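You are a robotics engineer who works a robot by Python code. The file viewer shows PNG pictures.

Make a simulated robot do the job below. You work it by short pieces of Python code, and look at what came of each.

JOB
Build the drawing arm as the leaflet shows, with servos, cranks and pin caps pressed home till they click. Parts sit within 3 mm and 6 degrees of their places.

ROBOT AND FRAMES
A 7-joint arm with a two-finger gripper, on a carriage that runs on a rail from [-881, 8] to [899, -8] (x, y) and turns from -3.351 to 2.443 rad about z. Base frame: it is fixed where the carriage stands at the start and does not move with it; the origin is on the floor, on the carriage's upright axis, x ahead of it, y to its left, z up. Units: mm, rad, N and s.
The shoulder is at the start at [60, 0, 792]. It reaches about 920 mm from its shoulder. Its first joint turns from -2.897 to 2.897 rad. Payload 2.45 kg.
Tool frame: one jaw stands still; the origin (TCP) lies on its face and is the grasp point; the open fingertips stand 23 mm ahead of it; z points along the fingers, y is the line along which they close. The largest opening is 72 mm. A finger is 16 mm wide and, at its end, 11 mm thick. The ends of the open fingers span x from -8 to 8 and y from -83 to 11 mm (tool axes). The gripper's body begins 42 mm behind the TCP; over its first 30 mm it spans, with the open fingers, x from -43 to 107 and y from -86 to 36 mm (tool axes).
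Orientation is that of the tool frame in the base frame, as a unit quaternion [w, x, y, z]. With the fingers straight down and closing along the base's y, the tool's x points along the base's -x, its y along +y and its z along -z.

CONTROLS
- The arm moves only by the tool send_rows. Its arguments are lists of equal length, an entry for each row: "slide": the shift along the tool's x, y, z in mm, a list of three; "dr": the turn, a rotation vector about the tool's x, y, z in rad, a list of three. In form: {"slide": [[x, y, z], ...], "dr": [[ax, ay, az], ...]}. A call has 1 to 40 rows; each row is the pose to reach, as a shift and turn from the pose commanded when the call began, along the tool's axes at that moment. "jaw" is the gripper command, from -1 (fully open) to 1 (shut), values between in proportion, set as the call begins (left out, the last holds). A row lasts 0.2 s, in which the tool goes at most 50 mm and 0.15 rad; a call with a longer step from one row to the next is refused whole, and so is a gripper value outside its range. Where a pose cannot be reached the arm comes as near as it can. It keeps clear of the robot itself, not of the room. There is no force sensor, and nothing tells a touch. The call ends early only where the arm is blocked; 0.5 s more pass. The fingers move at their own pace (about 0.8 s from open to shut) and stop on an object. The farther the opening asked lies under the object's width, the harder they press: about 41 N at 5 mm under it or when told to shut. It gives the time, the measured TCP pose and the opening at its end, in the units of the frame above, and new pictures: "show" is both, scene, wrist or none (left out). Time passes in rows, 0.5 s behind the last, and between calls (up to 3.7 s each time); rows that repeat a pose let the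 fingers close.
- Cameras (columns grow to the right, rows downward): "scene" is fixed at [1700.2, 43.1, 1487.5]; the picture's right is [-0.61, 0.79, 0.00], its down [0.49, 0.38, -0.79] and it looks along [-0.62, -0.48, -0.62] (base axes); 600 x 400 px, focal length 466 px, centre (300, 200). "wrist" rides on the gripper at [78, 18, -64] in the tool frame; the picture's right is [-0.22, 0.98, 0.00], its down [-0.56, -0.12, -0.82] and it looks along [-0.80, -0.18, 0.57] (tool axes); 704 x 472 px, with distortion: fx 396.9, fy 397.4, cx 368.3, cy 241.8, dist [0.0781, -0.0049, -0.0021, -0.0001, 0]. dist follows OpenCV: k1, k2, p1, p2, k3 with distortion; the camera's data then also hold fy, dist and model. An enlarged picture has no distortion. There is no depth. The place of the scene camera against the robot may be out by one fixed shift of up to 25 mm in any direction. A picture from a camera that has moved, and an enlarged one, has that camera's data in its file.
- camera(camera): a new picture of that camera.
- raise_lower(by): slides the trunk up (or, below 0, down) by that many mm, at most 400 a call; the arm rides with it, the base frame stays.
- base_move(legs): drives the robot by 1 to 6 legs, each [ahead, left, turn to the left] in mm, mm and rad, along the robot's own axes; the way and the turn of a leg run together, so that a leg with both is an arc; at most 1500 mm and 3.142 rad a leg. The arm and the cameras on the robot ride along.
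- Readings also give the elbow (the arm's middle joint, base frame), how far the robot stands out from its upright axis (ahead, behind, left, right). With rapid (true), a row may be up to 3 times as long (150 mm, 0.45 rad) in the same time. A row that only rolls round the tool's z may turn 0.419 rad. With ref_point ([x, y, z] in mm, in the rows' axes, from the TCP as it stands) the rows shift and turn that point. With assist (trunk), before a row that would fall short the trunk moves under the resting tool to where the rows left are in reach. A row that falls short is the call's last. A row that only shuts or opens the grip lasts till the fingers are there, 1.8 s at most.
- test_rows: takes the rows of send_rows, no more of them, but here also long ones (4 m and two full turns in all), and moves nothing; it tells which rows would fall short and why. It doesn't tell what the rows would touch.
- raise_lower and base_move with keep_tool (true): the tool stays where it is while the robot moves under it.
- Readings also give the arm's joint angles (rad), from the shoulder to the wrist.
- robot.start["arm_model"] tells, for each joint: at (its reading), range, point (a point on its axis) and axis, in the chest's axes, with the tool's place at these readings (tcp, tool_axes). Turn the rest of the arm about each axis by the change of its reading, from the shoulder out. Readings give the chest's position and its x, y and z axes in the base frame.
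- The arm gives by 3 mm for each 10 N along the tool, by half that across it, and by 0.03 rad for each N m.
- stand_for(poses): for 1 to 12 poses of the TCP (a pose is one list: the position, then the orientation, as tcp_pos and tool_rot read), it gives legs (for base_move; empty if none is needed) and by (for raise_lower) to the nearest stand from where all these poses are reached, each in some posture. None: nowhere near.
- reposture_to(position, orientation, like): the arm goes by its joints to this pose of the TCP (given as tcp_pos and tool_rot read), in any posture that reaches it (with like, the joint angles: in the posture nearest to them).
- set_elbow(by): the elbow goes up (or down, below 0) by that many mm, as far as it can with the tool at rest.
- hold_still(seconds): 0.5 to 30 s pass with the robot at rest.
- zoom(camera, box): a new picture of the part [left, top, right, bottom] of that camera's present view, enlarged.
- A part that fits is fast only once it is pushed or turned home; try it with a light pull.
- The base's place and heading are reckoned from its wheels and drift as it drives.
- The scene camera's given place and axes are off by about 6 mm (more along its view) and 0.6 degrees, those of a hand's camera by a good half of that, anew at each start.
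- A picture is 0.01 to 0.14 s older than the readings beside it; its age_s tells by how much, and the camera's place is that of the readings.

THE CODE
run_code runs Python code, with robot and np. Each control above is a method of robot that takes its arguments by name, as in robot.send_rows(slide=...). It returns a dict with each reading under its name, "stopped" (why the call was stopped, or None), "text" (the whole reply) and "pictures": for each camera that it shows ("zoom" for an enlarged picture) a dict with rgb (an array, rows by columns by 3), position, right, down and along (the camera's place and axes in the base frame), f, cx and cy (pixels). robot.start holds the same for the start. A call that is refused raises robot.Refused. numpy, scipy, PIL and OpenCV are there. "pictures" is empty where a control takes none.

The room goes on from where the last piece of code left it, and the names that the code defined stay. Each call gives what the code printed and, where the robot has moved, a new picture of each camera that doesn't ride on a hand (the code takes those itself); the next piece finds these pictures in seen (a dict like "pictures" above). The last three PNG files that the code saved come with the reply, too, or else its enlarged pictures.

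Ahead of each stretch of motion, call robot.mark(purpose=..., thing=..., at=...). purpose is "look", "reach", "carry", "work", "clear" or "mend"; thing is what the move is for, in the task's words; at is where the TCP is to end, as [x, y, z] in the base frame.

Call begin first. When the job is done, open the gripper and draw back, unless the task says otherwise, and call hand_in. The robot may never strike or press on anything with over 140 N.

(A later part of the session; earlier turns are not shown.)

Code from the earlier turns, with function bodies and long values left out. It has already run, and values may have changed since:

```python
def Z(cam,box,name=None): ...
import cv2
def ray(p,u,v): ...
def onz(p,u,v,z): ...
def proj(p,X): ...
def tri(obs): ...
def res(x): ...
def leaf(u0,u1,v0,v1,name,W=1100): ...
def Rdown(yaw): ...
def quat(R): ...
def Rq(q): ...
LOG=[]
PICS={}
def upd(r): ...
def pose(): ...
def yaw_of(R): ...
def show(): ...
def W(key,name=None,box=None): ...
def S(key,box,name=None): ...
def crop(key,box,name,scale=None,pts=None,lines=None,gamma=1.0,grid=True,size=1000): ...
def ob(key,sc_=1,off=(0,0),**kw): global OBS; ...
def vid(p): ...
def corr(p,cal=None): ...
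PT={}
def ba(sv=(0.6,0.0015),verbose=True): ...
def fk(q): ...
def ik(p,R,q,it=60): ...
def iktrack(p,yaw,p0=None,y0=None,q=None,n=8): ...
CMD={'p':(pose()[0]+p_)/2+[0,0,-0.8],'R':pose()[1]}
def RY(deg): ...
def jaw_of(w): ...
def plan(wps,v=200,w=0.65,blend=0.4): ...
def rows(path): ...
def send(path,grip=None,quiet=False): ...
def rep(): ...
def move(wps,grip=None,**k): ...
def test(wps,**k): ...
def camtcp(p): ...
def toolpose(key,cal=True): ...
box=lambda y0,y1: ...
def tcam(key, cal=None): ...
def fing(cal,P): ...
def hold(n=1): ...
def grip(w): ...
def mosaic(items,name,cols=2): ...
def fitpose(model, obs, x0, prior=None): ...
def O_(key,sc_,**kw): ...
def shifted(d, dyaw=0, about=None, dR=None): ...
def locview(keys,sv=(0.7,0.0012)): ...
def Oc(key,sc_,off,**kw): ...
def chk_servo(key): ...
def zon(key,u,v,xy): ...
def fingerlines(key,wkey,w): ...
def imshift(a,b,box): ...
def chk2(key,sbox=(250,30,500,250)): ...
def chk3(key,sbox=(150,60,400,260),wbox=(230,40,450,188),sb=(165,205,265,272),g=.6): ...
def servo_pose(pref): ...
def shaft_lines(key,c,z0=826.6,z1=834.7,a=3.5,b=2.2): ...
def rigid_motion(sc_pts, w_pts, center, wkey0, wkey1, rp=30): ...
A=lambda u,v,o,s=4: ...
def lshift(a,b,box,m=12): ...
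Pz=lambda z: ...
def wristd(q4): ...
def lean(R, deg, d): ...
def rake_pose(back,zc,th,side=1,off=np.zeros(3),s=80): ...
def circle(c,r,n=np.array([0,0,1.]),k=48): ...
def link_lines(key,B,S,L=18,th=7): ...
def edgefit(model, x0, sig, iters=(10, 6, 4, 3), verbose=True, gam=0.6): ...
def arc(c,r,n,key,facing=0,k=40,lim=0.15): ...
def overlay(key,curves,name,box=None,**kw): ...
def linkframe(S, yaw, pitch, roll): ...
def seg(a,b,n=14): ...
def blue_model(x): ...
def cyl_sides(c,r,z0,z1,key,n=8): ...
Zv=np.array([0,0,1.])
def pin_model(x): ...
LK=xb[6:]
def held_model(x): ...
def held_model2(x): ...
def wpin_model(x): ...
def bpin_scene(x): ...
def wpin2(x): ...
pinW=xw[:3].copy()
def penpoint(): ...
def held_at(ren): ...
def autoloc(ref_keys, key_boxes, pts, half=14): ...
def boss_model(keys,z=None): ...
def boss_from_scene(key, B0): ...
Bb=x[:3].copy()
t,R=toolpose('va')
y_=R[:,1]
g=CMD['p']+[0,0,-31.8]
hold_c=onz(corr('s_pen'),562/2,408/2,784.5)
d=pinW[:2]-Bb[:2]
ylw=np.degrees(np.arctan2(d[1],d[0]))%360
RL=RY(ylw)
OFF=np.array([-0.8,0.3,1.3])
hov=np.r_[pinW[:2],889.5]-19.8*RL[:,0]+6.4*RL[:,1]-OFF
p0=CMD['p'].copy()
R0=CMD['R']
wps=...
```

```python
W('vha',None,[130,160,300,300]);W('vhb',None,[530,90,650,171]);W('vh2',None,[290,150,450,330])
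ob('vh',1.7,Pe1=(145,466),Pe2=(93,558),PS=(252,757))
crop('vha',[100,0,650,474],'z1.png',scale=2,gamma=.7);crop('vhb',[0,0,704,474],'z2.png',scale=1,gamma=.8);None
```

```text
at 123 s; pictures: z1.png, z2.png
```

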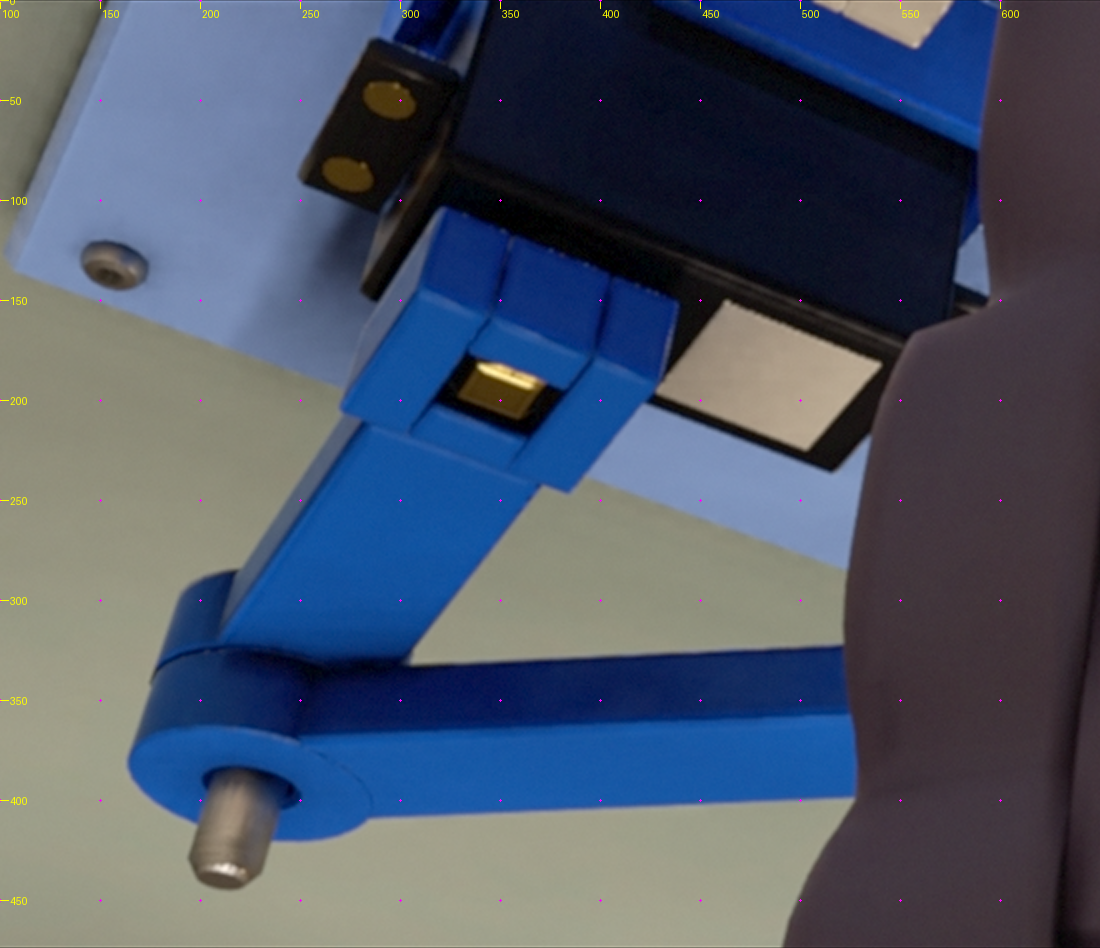

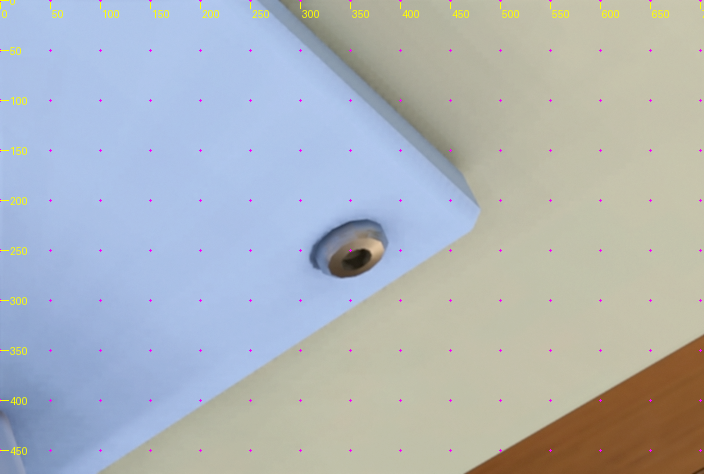

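```python
ob('vha',2,(100,0),sBL=(110,272),Ke1=(390,100),Ke2=(348,174),K1=(727,299),K4=(882,365),K3=(807,451),KS=(499,394));ob('vhb',sFR=(356,259));locview(['vh','vha','vhb'])
def white_at(w,s,w2):
    def m(x):
        S=x[:3];R=linkframe(S,*x[3:6]);ex,ey,ez=R.T;L,rB,rS,hB,hS,wb,th,Lb=LK;B=S-ex*130;o=[]
        o+=[(w,arc(S,hS,ez,w,1)),(w,arc(S-ez*th,rS,ez,w,1)),(w,arc(S,rS,ez,w,1))]+cyl_sides(S-ez*3,rS,S[2]-6,S[2]-1,w)
        o+=[(s,arc(S,rS,ez,s,-1)[3:-3]),(s,arc(S,hS,ez,s,1))]
        o+=[(s,arc(B,hB,ez,s,1)),(s,arc(B,rB,ez,s,1)),(s,arc(B-ez*th,rB,ez,s,1)),(s,seg(B+ex*14,B+ex*90,30)-ey*wb),(s,seg(B+ex*14,B+ex*90,30)+ey*wb)]
        return o+[(w2,seg(S-ex*30,S-ex*80,24)+ey*6.4)]
    return m
Si=tri([(corr('vh'),646/1.7,556/1.7),(corr('s_vh'),682/2,119/2)]);Bi=onz(corr('s_vh'),743/2,551/2,Si[0][2]);print(Si,Bi,np.linalg.norm(Si[0]-Bi));d=Si[0]-Bi
m=white_at('vh','s_vh','vh2');x=edgefit(m,[*Si[0],np.arctan2(d[1],d[0]),0,0],[1,1,1,.02,.02,.01],iters=(14,8,4,3));xv=x.copy();print(np.degrees(x[3:]),'B',x[:3]-130*linkframe(0,*x[3:6])[:,0])
def wboss(k):
    return lambda x:[(k,arc(x[:3],10,Zv,k,1))]+cyl_sides(x,10,x[2]-7,x[2]-1,k)[:]+[(k,arc(x[:3],2.96,Zv,k,1))]+wpin2(np.r_[x[:3],2.95,10])
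xq=edgefit(wboss('vh'),pinW,[1,1,1]);xB=edgefit(boss_model(['vb','s_vh']),Bb,[1,1,1],iters=(12,8,4,3))
overlay('vh',m(xv)+wboss('vh')(xq),'z1.png',[200,0,560,474],scale=2,gamma=.9,grid=False);overlay('s_vh',m(xv)+boss_model(['s_vh'])(xB),'z2.png',[250,20,450,400],scale=2.5,gamma=.8,grid=False);None
```

```text
view corr [-0.57 -0.17 -0.51 -0.9   0.21  1.  ] res [-0.1   0.13 -0.07  0.11  0.2   0.18 -0.04  0.25  0.01 -0.06  0.05 -0.09 -0.15  0.09  0.06 -0.16  0.11 -0.06 -0.13 -0.3   0.07 -0.15]
(array([1107.4, -587.2,  870.9]), [0.0, 0.0]) [1193.86 -490.3   870.9 ] 129.8616318047919
fit [1107.51 -586.98  870.71   -2.3     0.      0.01] med res mm 0.12 n 237
[-132.03    0.09    0.51] B [1194.55 -490.42  870.92]
fit [1108.54 -586.47  842.52] med res mm 0.09 n 130
fit [1194.29 -489.61  842.49] med res mm 0.08 n 96
at 123 s; pictures: z1.png, z2.png
```

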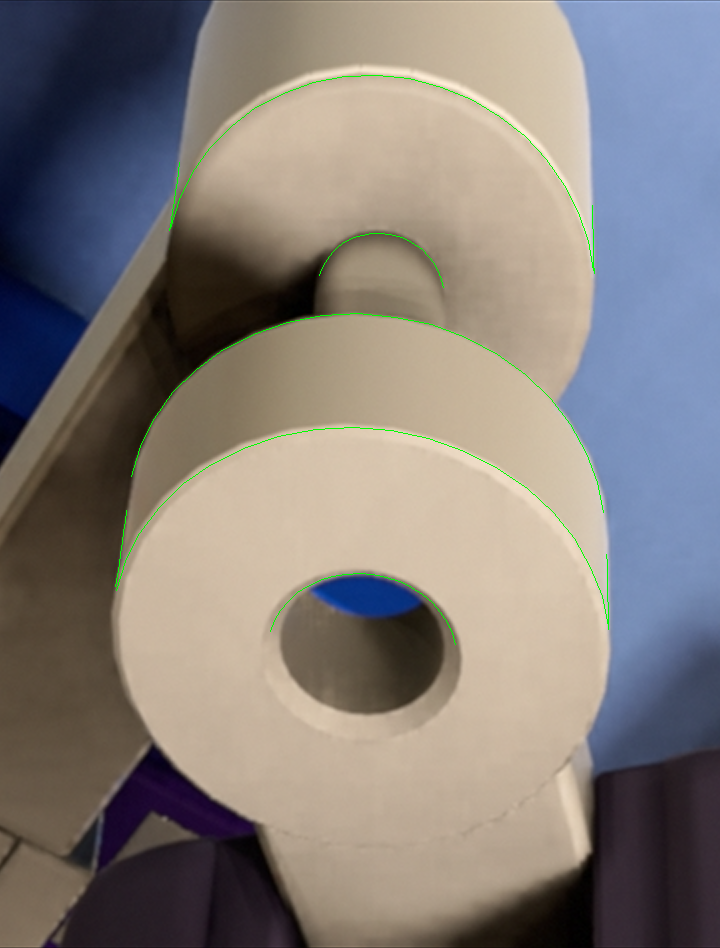

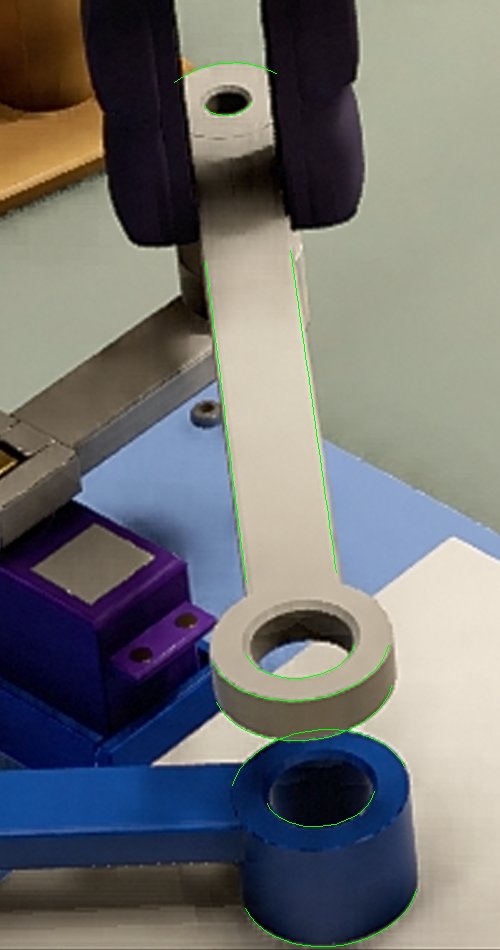

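```python
pinW=np.array([1108.65,-586.45,842.6]);Bb=np.array([1194.2,-489.7,842.45])
P,Rr=shifted([1.0,0.55,0],0.3,xv[:3])
move([(P+[0,0,-2.8],Rr,10)],blend=0.2)
def white_at(w,s,w2):
    def m(x):
        S=x[:3];R=linkframe(S,*x[3:6]);ex,ey,ez=R.T;L,rB,rS,hB,hS,wb,th,Lb=LK;B=S-ex*130;o=[];th=7.8
        o+=[(w,arc(S,4.0,ez,w,-1)),(w,arc(S-ez*th,rS,ez,w,1))]+cyl_sides(S-ez*3,rS,S[2]-6,S[2]-1,w)
        o+=[(s,arc(S,rS,ez,s,-1)[5:-5]),(s,arc(S,hS,ez,s,1))]
        o+=[(s,arc(B,hB,ez,s,1)),(s,arc(B,rB,ez,s,1)),(s,arc(B-ez*th,rB,ez,s,1))]+cyl_sides(B,rB+.1,B[2]-6,B[2]-1,s,14)
        return o
    return m
def chk_white(k,x0,ref):
    W(k,None,[220,0,440,148]);S('s_'+k,[180,180,285,250])
    autoloc(ref,[(k+'a',[110,160,290,310]),(k+'c',[190,60,310,180]),(k+'b',[530,90,660,177])],list(PT))
    m=white_at(k,'s_'+k,None);x=edgefit(m,x0,[1,1,1,.02,.02,.01],iters=(18,10,4,3));B=x[:3]-130*linkframe(0,*x[3:6])[:,0]
    print(np.degrees(x[3:]),'S err',x[:2]-pinW[:2],'B',B,'B err',B[:2]-Bb[:2])
    overlay(k,m(x)+[(k,circle(pinW,10))],'z1.png',[200,0,560,474],scale=2,gamma=.9,grid=False);overlay('s_'+k,m(x)+boss_model(['s_'+k])(Bb),'z2.png',[250,20,450,400],scale=2.5,gamma=.8,grid=False);return x
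x=chk_white('vi',[pinW[0],pinW[1],xv[2]-2.8,np.radians(-131.5),0,0],['vh','vha','vhb'])
```

```text
t 124.3 cmd [1118.77 -567.09  885.4 ] yaw -131.1 | read-cmd [-0.57 -1.11  1.9 ] fk-cmd [-1.11  0.32  0.99] rot mrad [ 5.  2. -2.] w 13.0 q [0.616, 0.721, 0.45, 1.655, -0.654, 1.007, -2.033]
['Pe1', 'Pe2', 'PS', 'sBL', 'Ke1', 'Ke2', 'K1', 'K4', 'K3', 'KS']
view corr [-0.82 -1.23 -0.17 -1.09 -0.68 -0.08] res [-0.18 -0.05 -0.12 -0.    0.24  0.05 -0.17  0.36  0.01 -0.05 -0.04 -0.08 -0.1   0.09  0.1  -0.15  0.19 -0.02  0.02 -0.22]
fit [1108.66 -587.66  868.57   -2.29    0.     -0.02] med res mm 0.09 n 156
[-131.42    0.     -1.24] S err [ 0.01 -1.21] B [1194.66 -490.18  868.58] B err [ 0.46 -0.48]
at 124 s; pictures: scene, z1.png, z2.png
```

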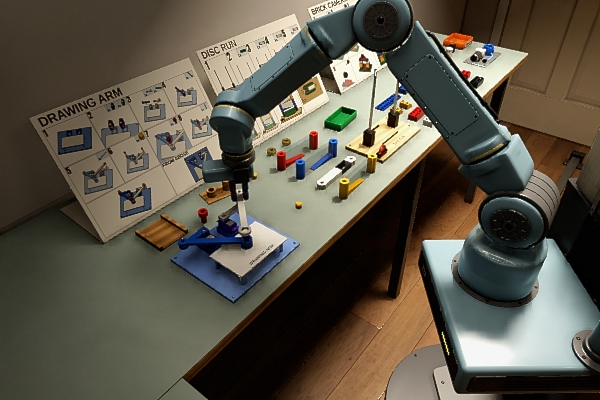

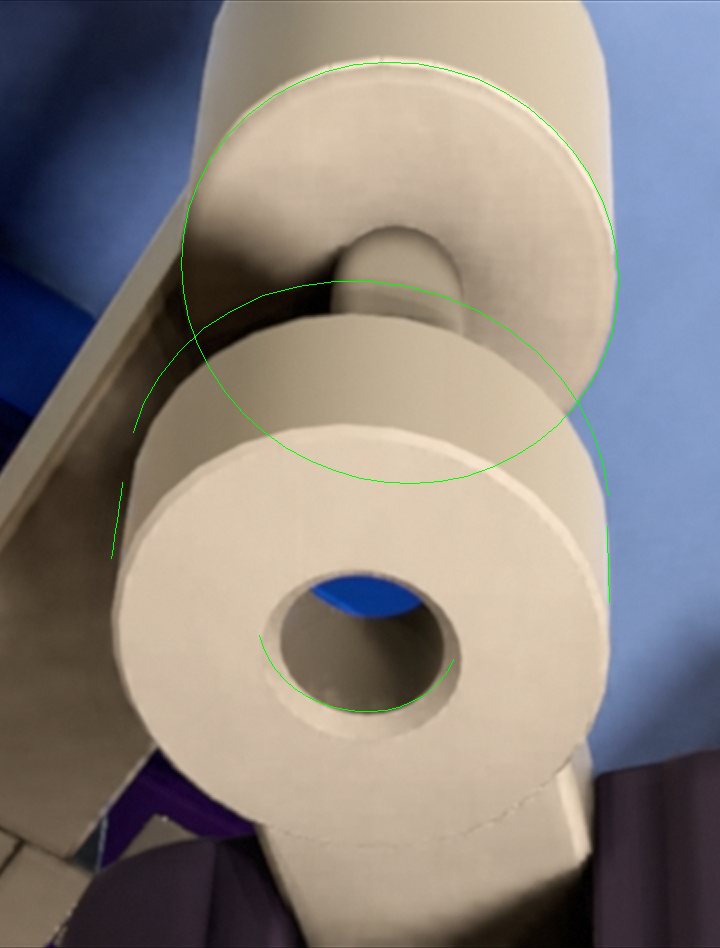

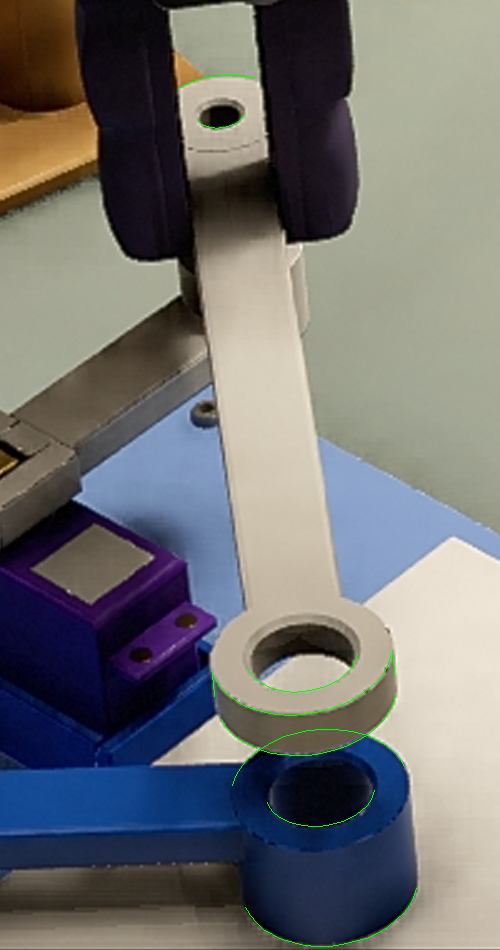

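```python
t0,R0=toolpose('vh');Sh=R0.T@(np.array([1107.45,-587.1,870.8])-t0);Bh=R0.T@(np.array([1194.0,-490.2,870.9])-t0)
def carried(k):
    t,R=toolpose(k);S=t+R@Sh;B=t+R@Bh;print('S',S,'err',S[:2]-pinW[:2],'B',B,'err',B[:2]-Bb[:2],'yaw',np.degrees(np.arctan2(*(S-B)[1::-1])));return S,B
S1,B1=carried('vi');print(tri([(corr('vi'),646/1.7,556/1.7),(corr('s_vi'),250+221/2.5,20+113/2.5)]))
```

```text
S [1109.5 -587.   868.7] err [ 0.85 -0.55] B [1195.34 -489.45  868.78] err [1.14 0.25] yaw -131.34838970974764
(array([1109.1, -587.2,  869.2]), [0.1, 0.1])
at 124 s; pictures: none, as the robot has not moved
```

```python
P,Rr=shifted([-0.4,0.45,0],-0.1,S1)
move([(P+[0,0,-0.7],Rr,6),(P+[0,0,-17.8],Rr,16)],blend=0.2)
def look_white(k,ref):
    W(k,None,[220,0,440,148]);S('s_'+k,[195,185,295,252])
    autoloc(ref,[(k+'a',[90,170,290,330]),(k+'c',[180,70,310,200]),(k+'b',[540,100,680,194])],list(PT))
    crop(k,[200,0,560,474],'z1.png',scale=2,gamma=.9,grid=False);crop('s_'+k,[180,40,400,400],'z2.png',scale=2.8,gamma=.8)
look_white('vj',['via','vic','vib']);S1,B1=carried('vj')
```

```text
t 126.3 cmd [1118.41 -566.66  867.6 ] yaw -131.2 | read-cmd [-1.71  0.36  0.3 ] fk-cmd [-2.08  0.47  0.8 ] rot mrad [ 4.  2. -1.] w 13.0 q [0.611, 0.745, 0.438, 1.672, -0.656, 0.958, -2.005]
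['PS', 'sBL', 'Ke1', 'Ke2', 'K1', 'K4', 'K3', 'KS']
view corr [ 0.83 -1.37  0.13 -0.79 -0.76 -0.76] res [-0.02  0.31 -0.13  0.34  0.07 -0.07 -0.   -0.13 -0.1   0.05  0.03 -0.16  0.12 -0.06 -0.1  -0.27]
S [1108.21 -585.69  850.78] err [-0.44  0.76] B [1193.99 -488.09  850.49] err [-0.21  1.61] yaw -131.3117098610006
at 126 s; pictures: scene, z1.png, z2.png
```

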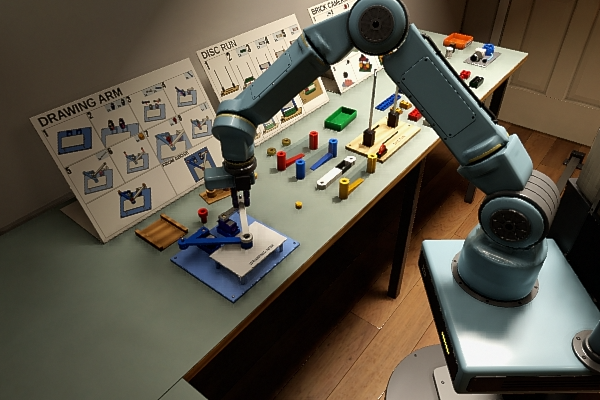

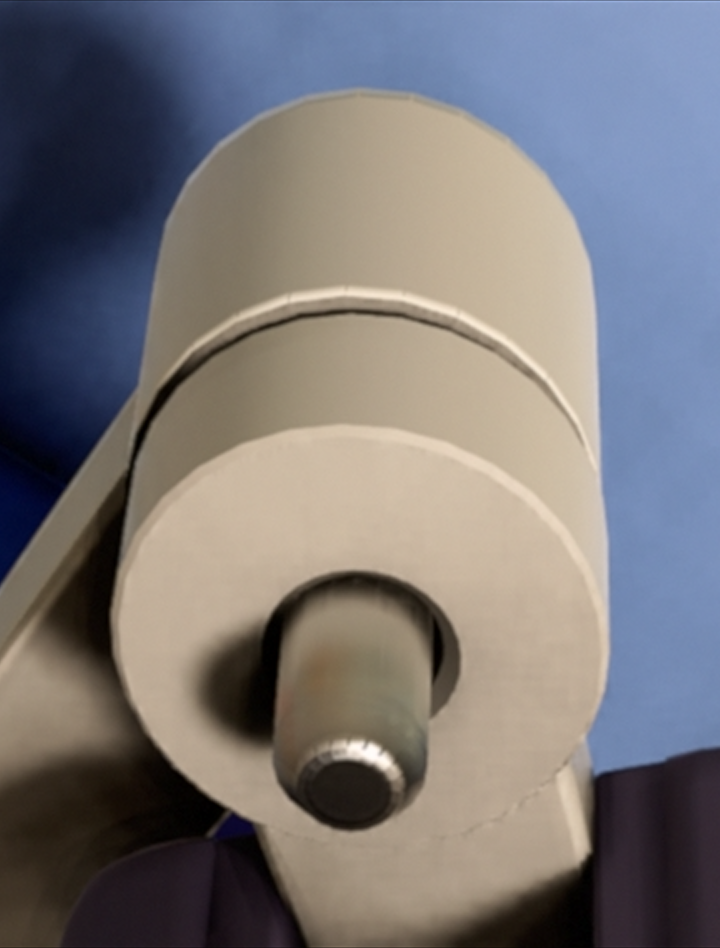

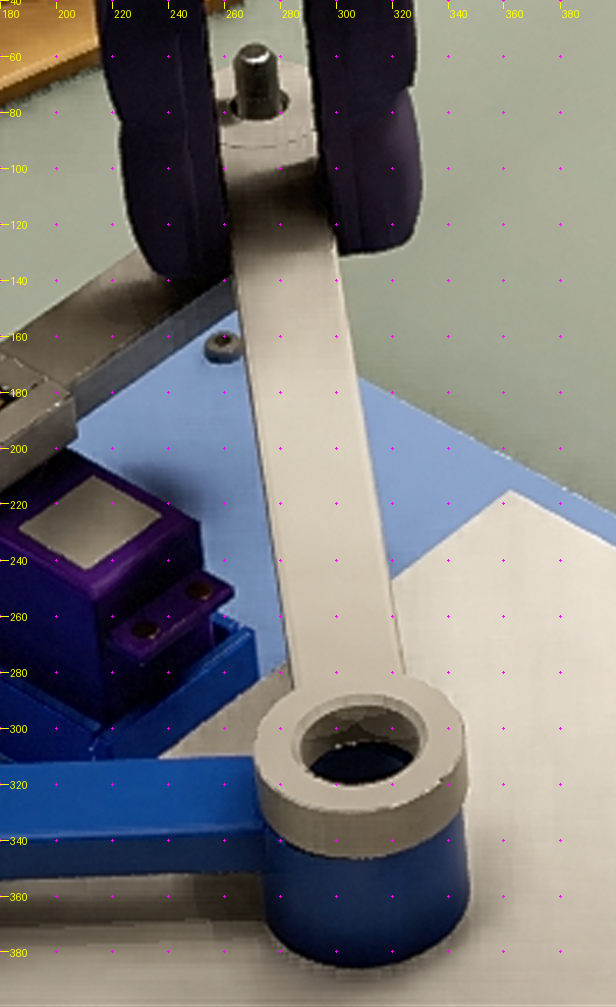

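```python
def rings(key,zt=850.4,name='z3.png'):
    s=key;rB,hB,Lb=12.85,8.0,19.2
    mw=lambda x:[(s,arc(x,hB,Zv,s,1)),(s,arc(x,rB,Zv,s,1)),(s,arc(x-Zv*7.7,rB,Zv,s,1))]+cyl_sides(x,rB,x[2]-6,x[2]-1,s,14)
    mb=lambda x:[(s,arc(x-Zv*Lb,rB,Zv,s,1))]+cyl_sides(x,rB,x[2]-18,x[2]-9,s,14)
    a=edgefit(mw,[*Bb[:2],zt],[2,2,.05],iters=(20,10,4,3),verbose=False);b=edgefit(mb,[*Bb[:2],842.4],[2,2,.05],iters=(20,10,4,3),verbose=False)
    print('white',a,'blue',b,'offset',(a-b)[:2],'along white',((a-b)[:2]@[.66,.75]).round(2),'across',((a-b)[:2]@[-.75,.66]).round(2))
    c=proj(corr(s),a);overlay(s,mw(a)+mb(b),name,[c[0]-60,c[1]-45,c[0]+60,c[1]+90],scale=7,gamma=.7,grid=False);return a,b
rings('s_vj');None
```

```text
white [1193.84 -488.58  850.4 ] blue [1193.88 -489.96  842.4 ] offset [-0.05  1.39] along white 1.01 across 0.95
at 126 s; pictures: z3.png
```

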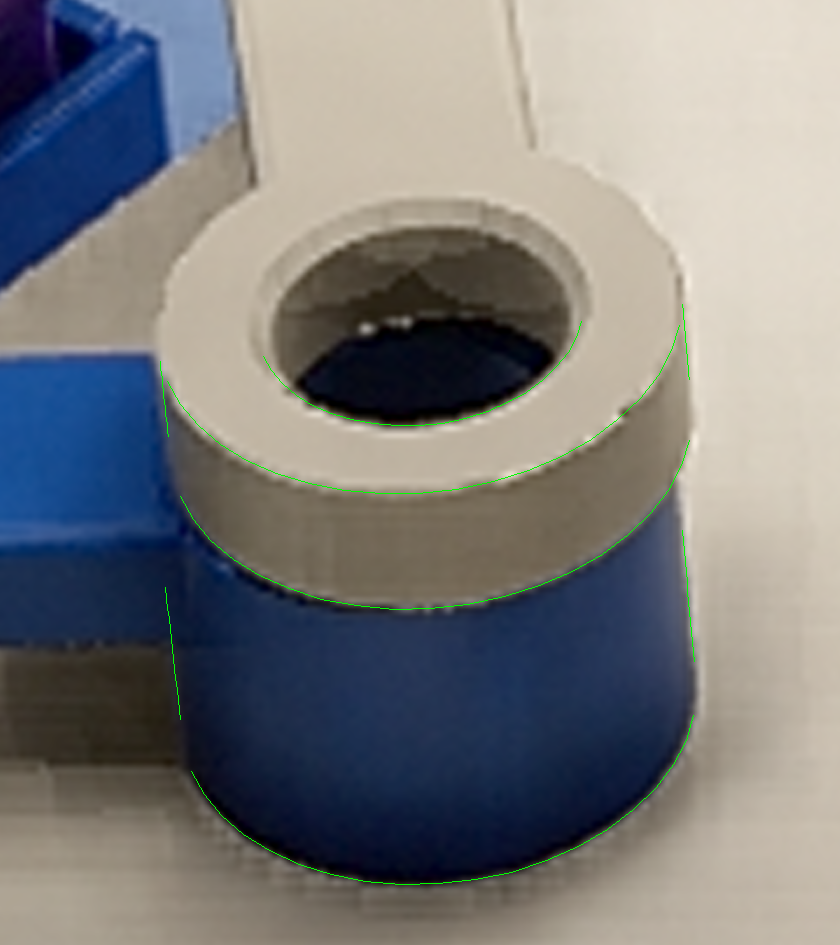

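```python
ac=np.array([-.75,.66,0])
P,Rr=shifted(-ac*0.65+[0,0,-0.4],-0.1,S1)
move([(P,Rr,4)],blend=0.0)
robot.mark(purpose='clear',thing='white link',at=list(CMD['p']+[0,0,35]))
grip(20)
S('s_vk',[195,185,295,252]);rings('s_vk',850.2);None
```

```text
t 126.6 cmd [1118.93 -567.1   867.2 ] yaw -131.3 | read-cmd [-1.93  0.2   1.  ] fk-cmd [-2.7  -0.35  1.38] rot mrad [5. 2. 1.] w 13.0 q [0.611, 0.747, 0.438, 1.667, -0.658, 0.962, -2.007]
t 127.2 cmd [1118.93 -567.1   867.2 ] yaw -131.3 | read-cmd [-0.13  1.2   2.1 ] fk-cmd [-1.14  0.7   1.72] rot mrad [ 5.  2. -5.] w 19.7 q [0.607, 0.745, 0.436, 1.669, -0.654, 0.96, -1.997]
white [1195.57 -489.43  850.2 ] blue [1193.91 -489.99  842.4 ] offset [1.66 0.56] along white 1.52 across -0.87
at 127 s; pictures: scene, z3.png
```

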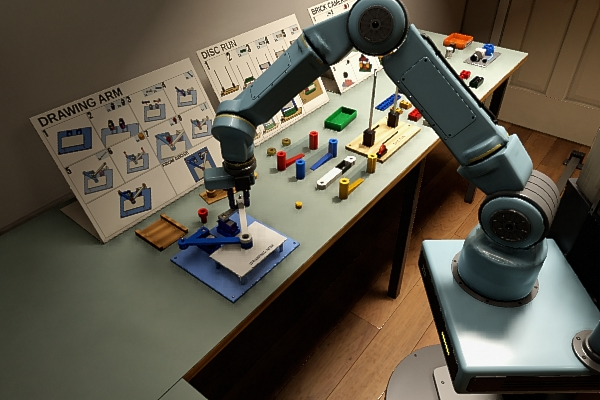

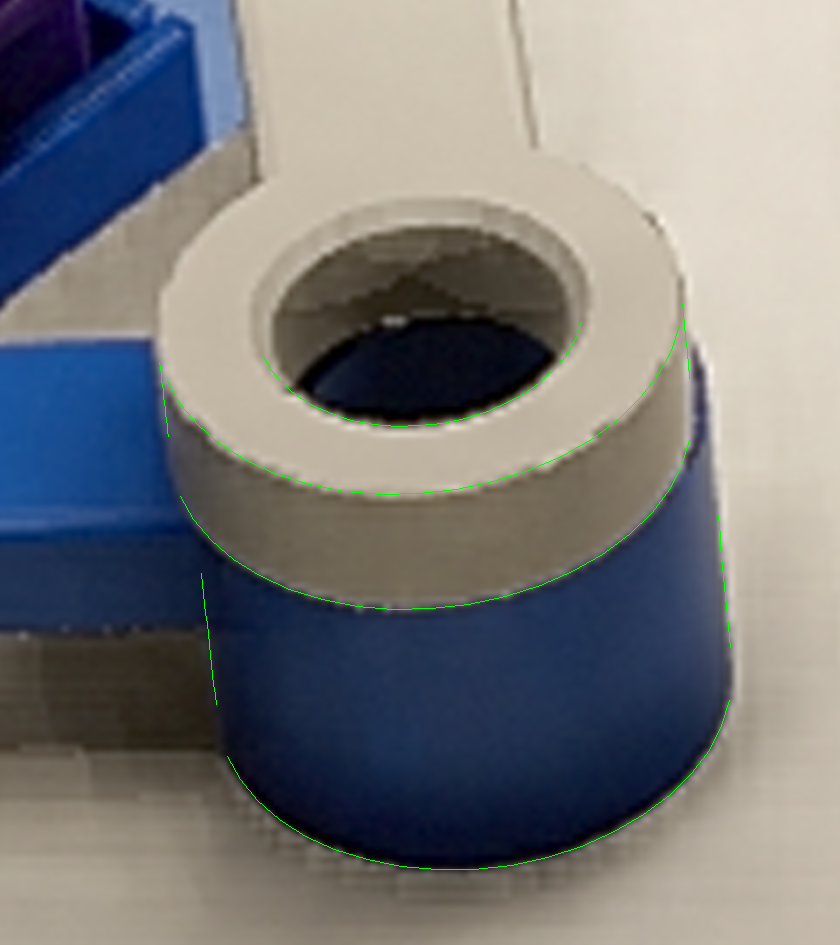

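```python
y_=CMD['R'][:,1];p0=CMD['p'].copy()
move([(p0+y_*2.6,None,12),(p0+y_*2.8+[0,0,9],None,45),(p0+y_*2.8+[0,0,28],None,100)],blend=0.2)
Rc=RY(228.5);OFF=np.array([-1.0,0.8,1.0])
c1=PT['cap1'].copy();gc=np.r_[c1[:2],806.0]+Rc[:,1]*8.2-OFF
pre=gc+Rc[:,1]*4+[0,0,26]
wps=[(CMD['p']+[-45,22,2],Rc),(pre+[8,-4,25],Rc),(pre,Rc,90)]
test(wps)
robot.mark(purpose='reach',thing='pin cap',at=list(gc))
move(wps,grip=28)
W('ca0','w.png');print(toolpose('ca0')[0]-CMD['p'])
W('ca',None,[230,20,450,168]);S('s_ca',[195,185,295,252]);rings('s_ca',850.2)
def cap_model(keys,H=12.6,r=7.75,rt=5.9,ch=1.9):
    def m(x):
        c=x[:3];o=[]
        for k in keys: o+=[(k,arc(c-Zv*H,r,Zv,k,1)),(k,arc(c-Zv*ch,r,Zv,k,1)),(k,arc(c,rt,Zv,k,-1))]+cyl_sides(c,r,c[2]-H+1,c[2]-ch-.5,k)
        return o
    return m
def cap_dims(x): return cap_model(['wc','s_cr'],*x[3:])(x[:3])
xc=edgefit(cap_dims,[*c1,12.6,7.75,5.9,1.9],[.5,.5,.5,.6,.5,.5,.5]);CD=xc[3:]
overlay('wc',cap_dims(xc),'z2.png',scale=1.2,grid=False);overlay('ca',cap_model(['ca'],*CD)(xc[:3]),'z1.png',scale=1.5,grid=False);None
```

```text
t 128.6 cmd [1116.82 -565.25  895.2 ] yaw -131.3 | read-cmd [-0.92  1.35  2.6 ] fk-cmd [-1.17  0.86  2.08] rot mrad [ 5.  2. -5.] w 19.7 q [0.621, 0.698, 0.452, 1.66, -0.646, 1.023, -2.037]
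every row is in reach
t 130.7 cmd [ 978.02 -506.46  831.  ] yaw -131.5 | read-cmd [ 0.78 -0.24 -1.3 ] fk-cmd [-0.35 -0.39 -0.76] rot mrad [ 5.  2. -2.] w 27.8 q [0.885, 0.663, 0.422, 2.026, -0.663, 0.648, -2.026]
[-0.19 -0.14  0.58]
white [1194.53 -489.11  850.2 ] blue [1193.84 -490.    842.4 ] offset [0.69 0.88] along white 1.12 across 0.07
fit [ 986.52 -513.52  792.28   12.32    7.89    7.31    0.66] med res mm 0.08 n 146
at 131 s; pictures: scene, z3.png, z2.png, z1.png
```

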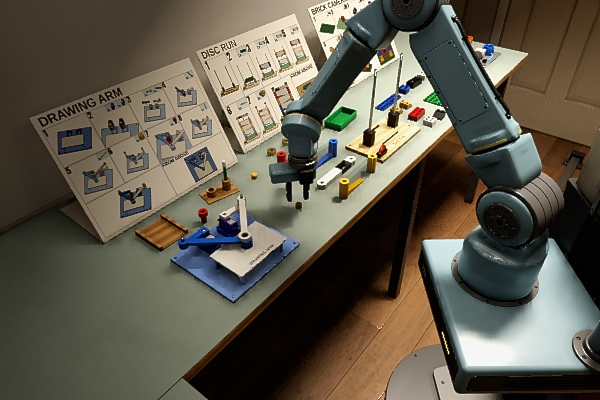

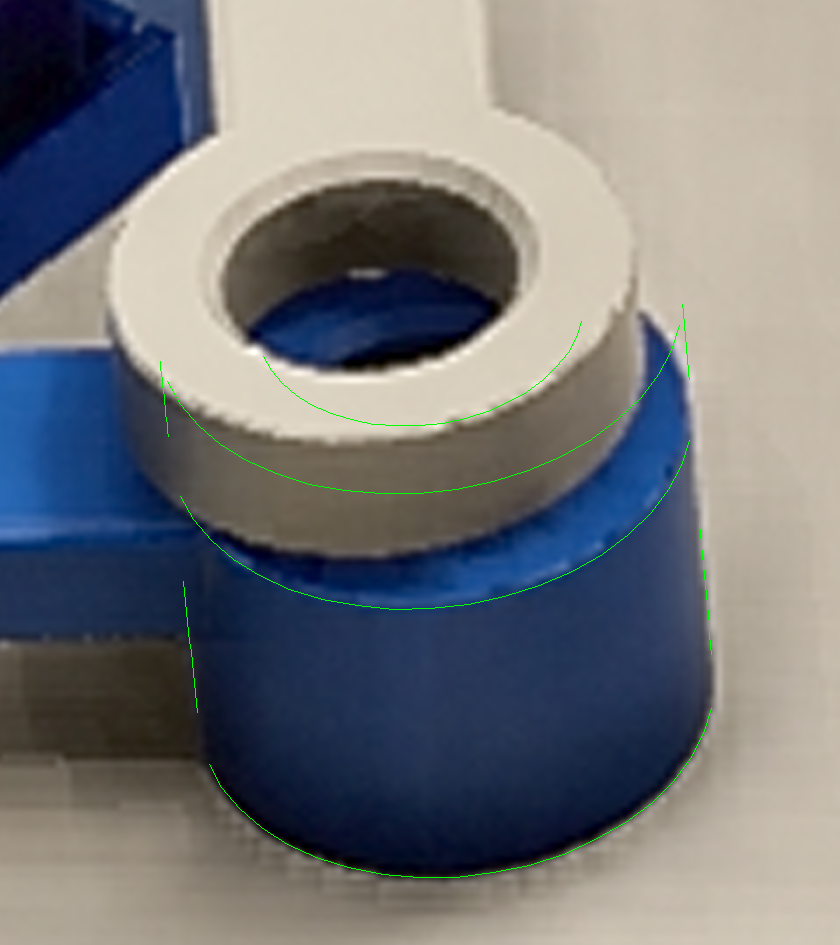

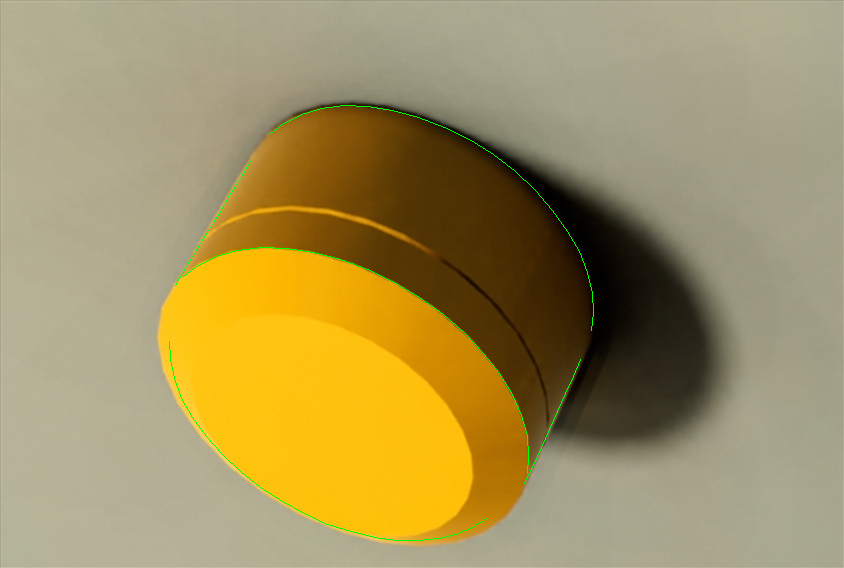

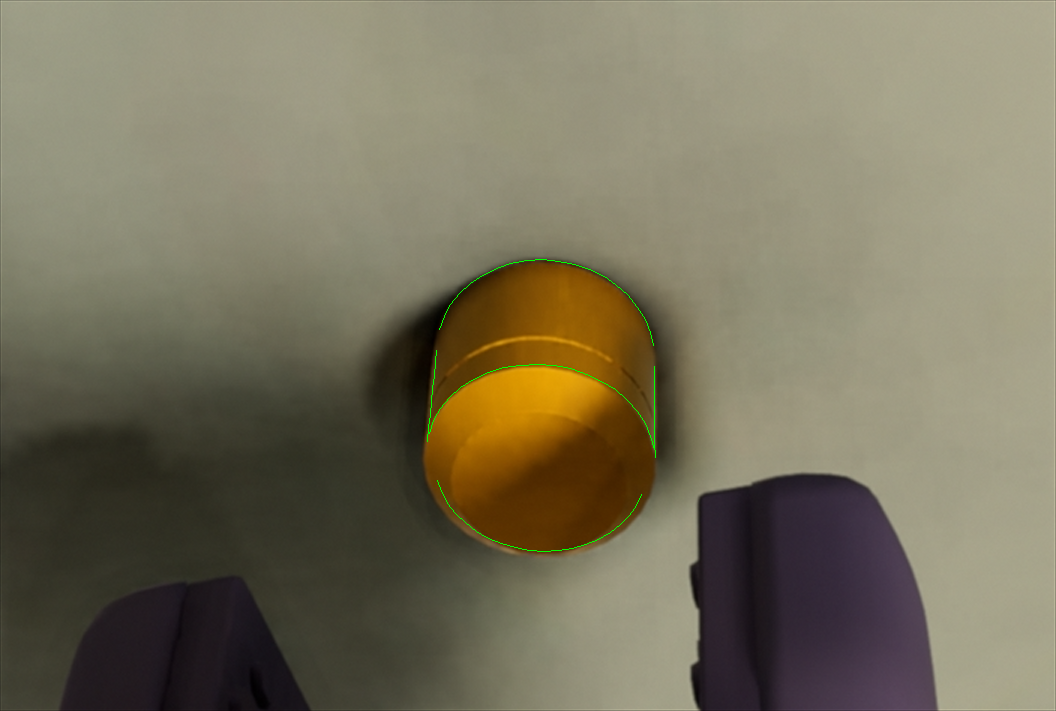

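```python
crop('s_ca',[60,0,420,400],'z1.png',scale=2.6,gamma=.8)
crop('s_vk',[60,0,420,400],'z2.png',scale=2.6,gamma=.8)
print('purple',lshift('s_vk','s_ca',(190,205,260,275)),'hub',lshift('s_vk','s_ca',(130,150,205,215)),'pin',lshift('s_vk','s_ca',(262,52,284,72)))
W('ca0','w.png')
```

```text
purple (array([ 3.6 , -8.17]), 0.682) hub (array([ 6.15, -8.9 ]), 0.464) pin (array([ 9.46, -0.86]), 0.928)
at 131 s; pictures: z1.png, z2.png, w.png
```

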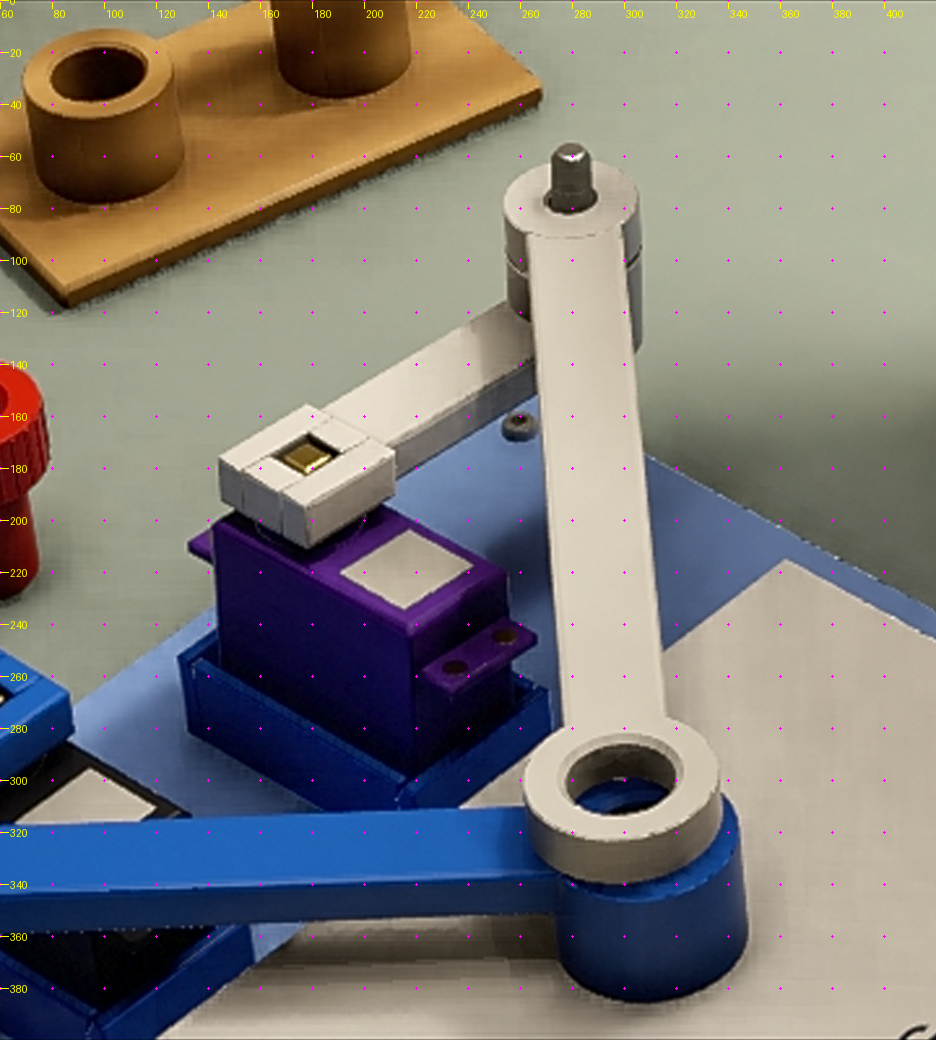

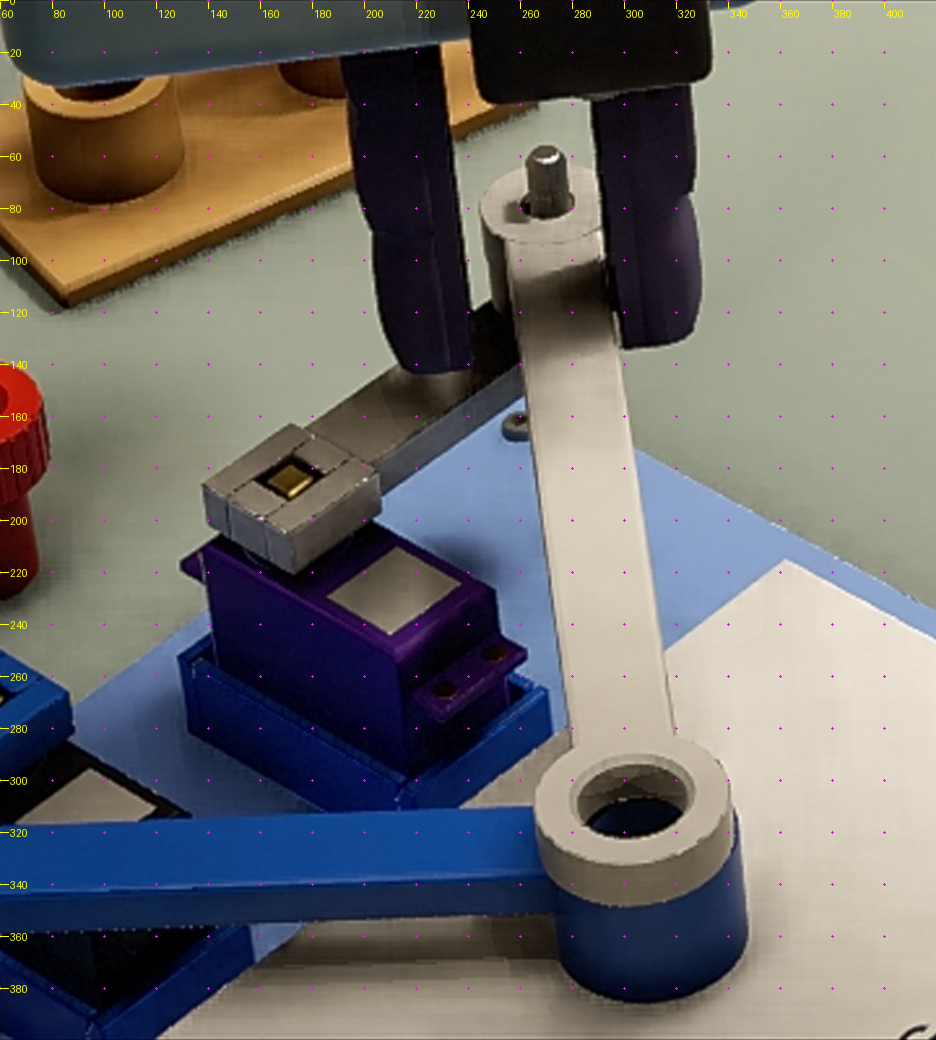

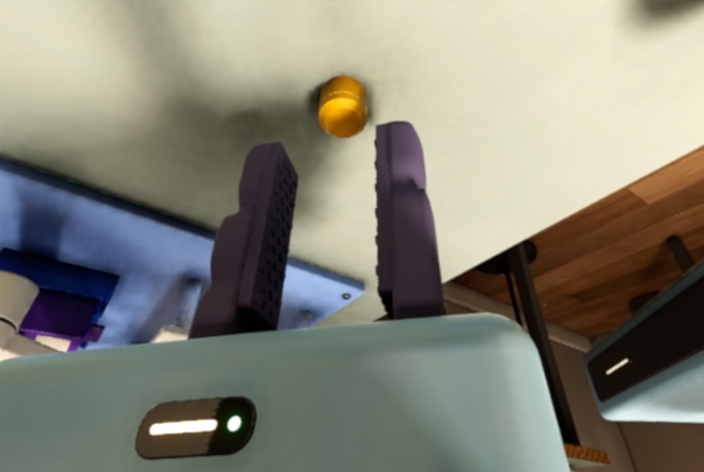

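```python
def wshift(a,b,X,half=18,m=14):
    # image shift of the patch round a 3D point between two scene enlargements of equal scale
    qa=proj(corr(a),X);qb=proj(corr(b),X);ia=np.round(qa).astype(int);ib=np.round(qb).astype(int)
    g=lambda k:cv2.cvtColor(PICS[k]['rgb'],cv2.COLOR_RGB2GRAY).astype(np.float32)
    T=g(a)[ia[1]-half:ia[1]+half,ia[0]-half:ia[0]+half];I=g(b)[ib[1]-half-m:ib[1]+half+m,ib[0]-half-m:ib[0]+half+m]
    M=cv2.matchTemplate(I,T,cv2.TM_CCOEFF_NORMED);_,sc_,_,(u,v)=cv2.minMaxLoc(M);f=lambda l,c,r:0.5*(l-r)/(l-2*c+r)
    du=f(M[v,u-1],M[v,u],M[v,u+1]) if 0<u<2*m else 0;dv=f(M[v-1,u],M[v,u],M[v+1,u]) if 0<v<2*m else 0
    return (np.array([u-m+du,v-m+dv])+(ib-qb)-(ia-qa)).round(2),round(sc_,2)
Pl=(PT['P3']+PT['P4'])/2;Kl=(PT['K1']+PT['K2'])/2
for k in ['s_c1','s_wh','s_wi','s_wj','s_wl','s_c2','s_wp','s_vj','s_vk','s_ca']: print(k,'purple label',wshift('s_p1',k,Pl),'pin',wshift('s_wp',k,pinW+[0,0,15],9) if k in('s_vj','s_vk','s_ca') else '')
for r in LOG[-8:]: print(r[2]['clock'],np.array(r[2]['tcp_pos'])-r[0],fk(r[2]['joint angles'])[0]-r[0])
```

```text
s_c1 purple label (array([-0.16,  0.07]), 0.98) pin 
s_wh purple label (array([-0.01,  0.05]), 0.98) pin 
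s_wi purple label (array([1.06, 0.47]), 0.81) pin 
s_wj purple label (array([0.26, 0.87]), 0.81) pin 
s_wl purple label (array([8.46, 4.24]), 0.61) pin 
s_c2 purple label (array([-0.28, -0.2 ]), 0.97) pin 
s_wp purple label (array([-0.01, -0.24]), 0.98) pin 
s_vj purple label (array([-0.47,  0.39]), 0.91) pin (array([1.37, 0.54]), 0.87)
s_vk purple label (array([-0.8 ,  0.63]), 0.92) pin (array([0.34, 0.74]), 0.91)
s_ca purple label (array([ 3.05, -7.29]), 0.95) pin (array([ 9.93, -0.24]), 0.92)
116.5 [ 0.11  1.13 -0.16] [-0.99  0.46  1.28]
123.3 [-2.57 -1.11 -0.8 ] [-1.53 -0.85  0.64]
124.3 [-0.57 -1.11  1.9 ] [-1.11  0.32  0.99]
126.3 [-1.71  0.36  0.3 ] [-2.08  0.47  0.8 ]
126.6 [-1.93  0.2   1.  ] [-2.7  -0.35  1.38]
127.2 [-0.13  1.2   2.1 ] [-1.14  0.7   1.72]
128.6 [-0.92  1.35  2.6 ] [-1.17  0.86  2.08]
130.7 [ 0.78 -0.24 -1.3 ] [-0.35 -0.39 -0.76]
at 131 s; pictures: none, as the robot has not moved
```

```python
RC=RY(179.5);pp=np.array([1164.6,-574.6,0])
robot.mark(purpose='mend',thing='purple servo',at=list(pp+[0,0,846]))
wps=[(CMD['p']+[10,-5,45],RY(222)),(np.array([1070,-545,900.]),RY(198)),(pp+[-6,3,898],RC),(pp+[0,0,858],RC,90)]
test(wps);move(wps,grip=31)
W('pm',None,[230,40,450,188]);crop('pm',[0,0,704,474],'z1.png',scale=1.5,gamma=.8);print(toolpose('pm')[0]-CMD['p'])
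S('s_pm',[195,185,295,252]);crop('s_pm',[60,0,420,400],'z2.png',scale=2.6,gamma=.8);None
```

```text
every row is in reach
t 133.4 cmd [1164.6 -574.6  858. ] yaw 179.5 | read-cmd [-1.2 -0.4  1.3] fk-cmd [-1.75 -0.66  0.14] rot mrad [ 2. -4. -5.] w 30.7 q [0.415, 0.782, 0.258, 1.571, -0.497, 0.96, -1.208]
[-1.56  0.09  1.2 ]
at 133 s; pictures: scene, z1.png, z2.png
```

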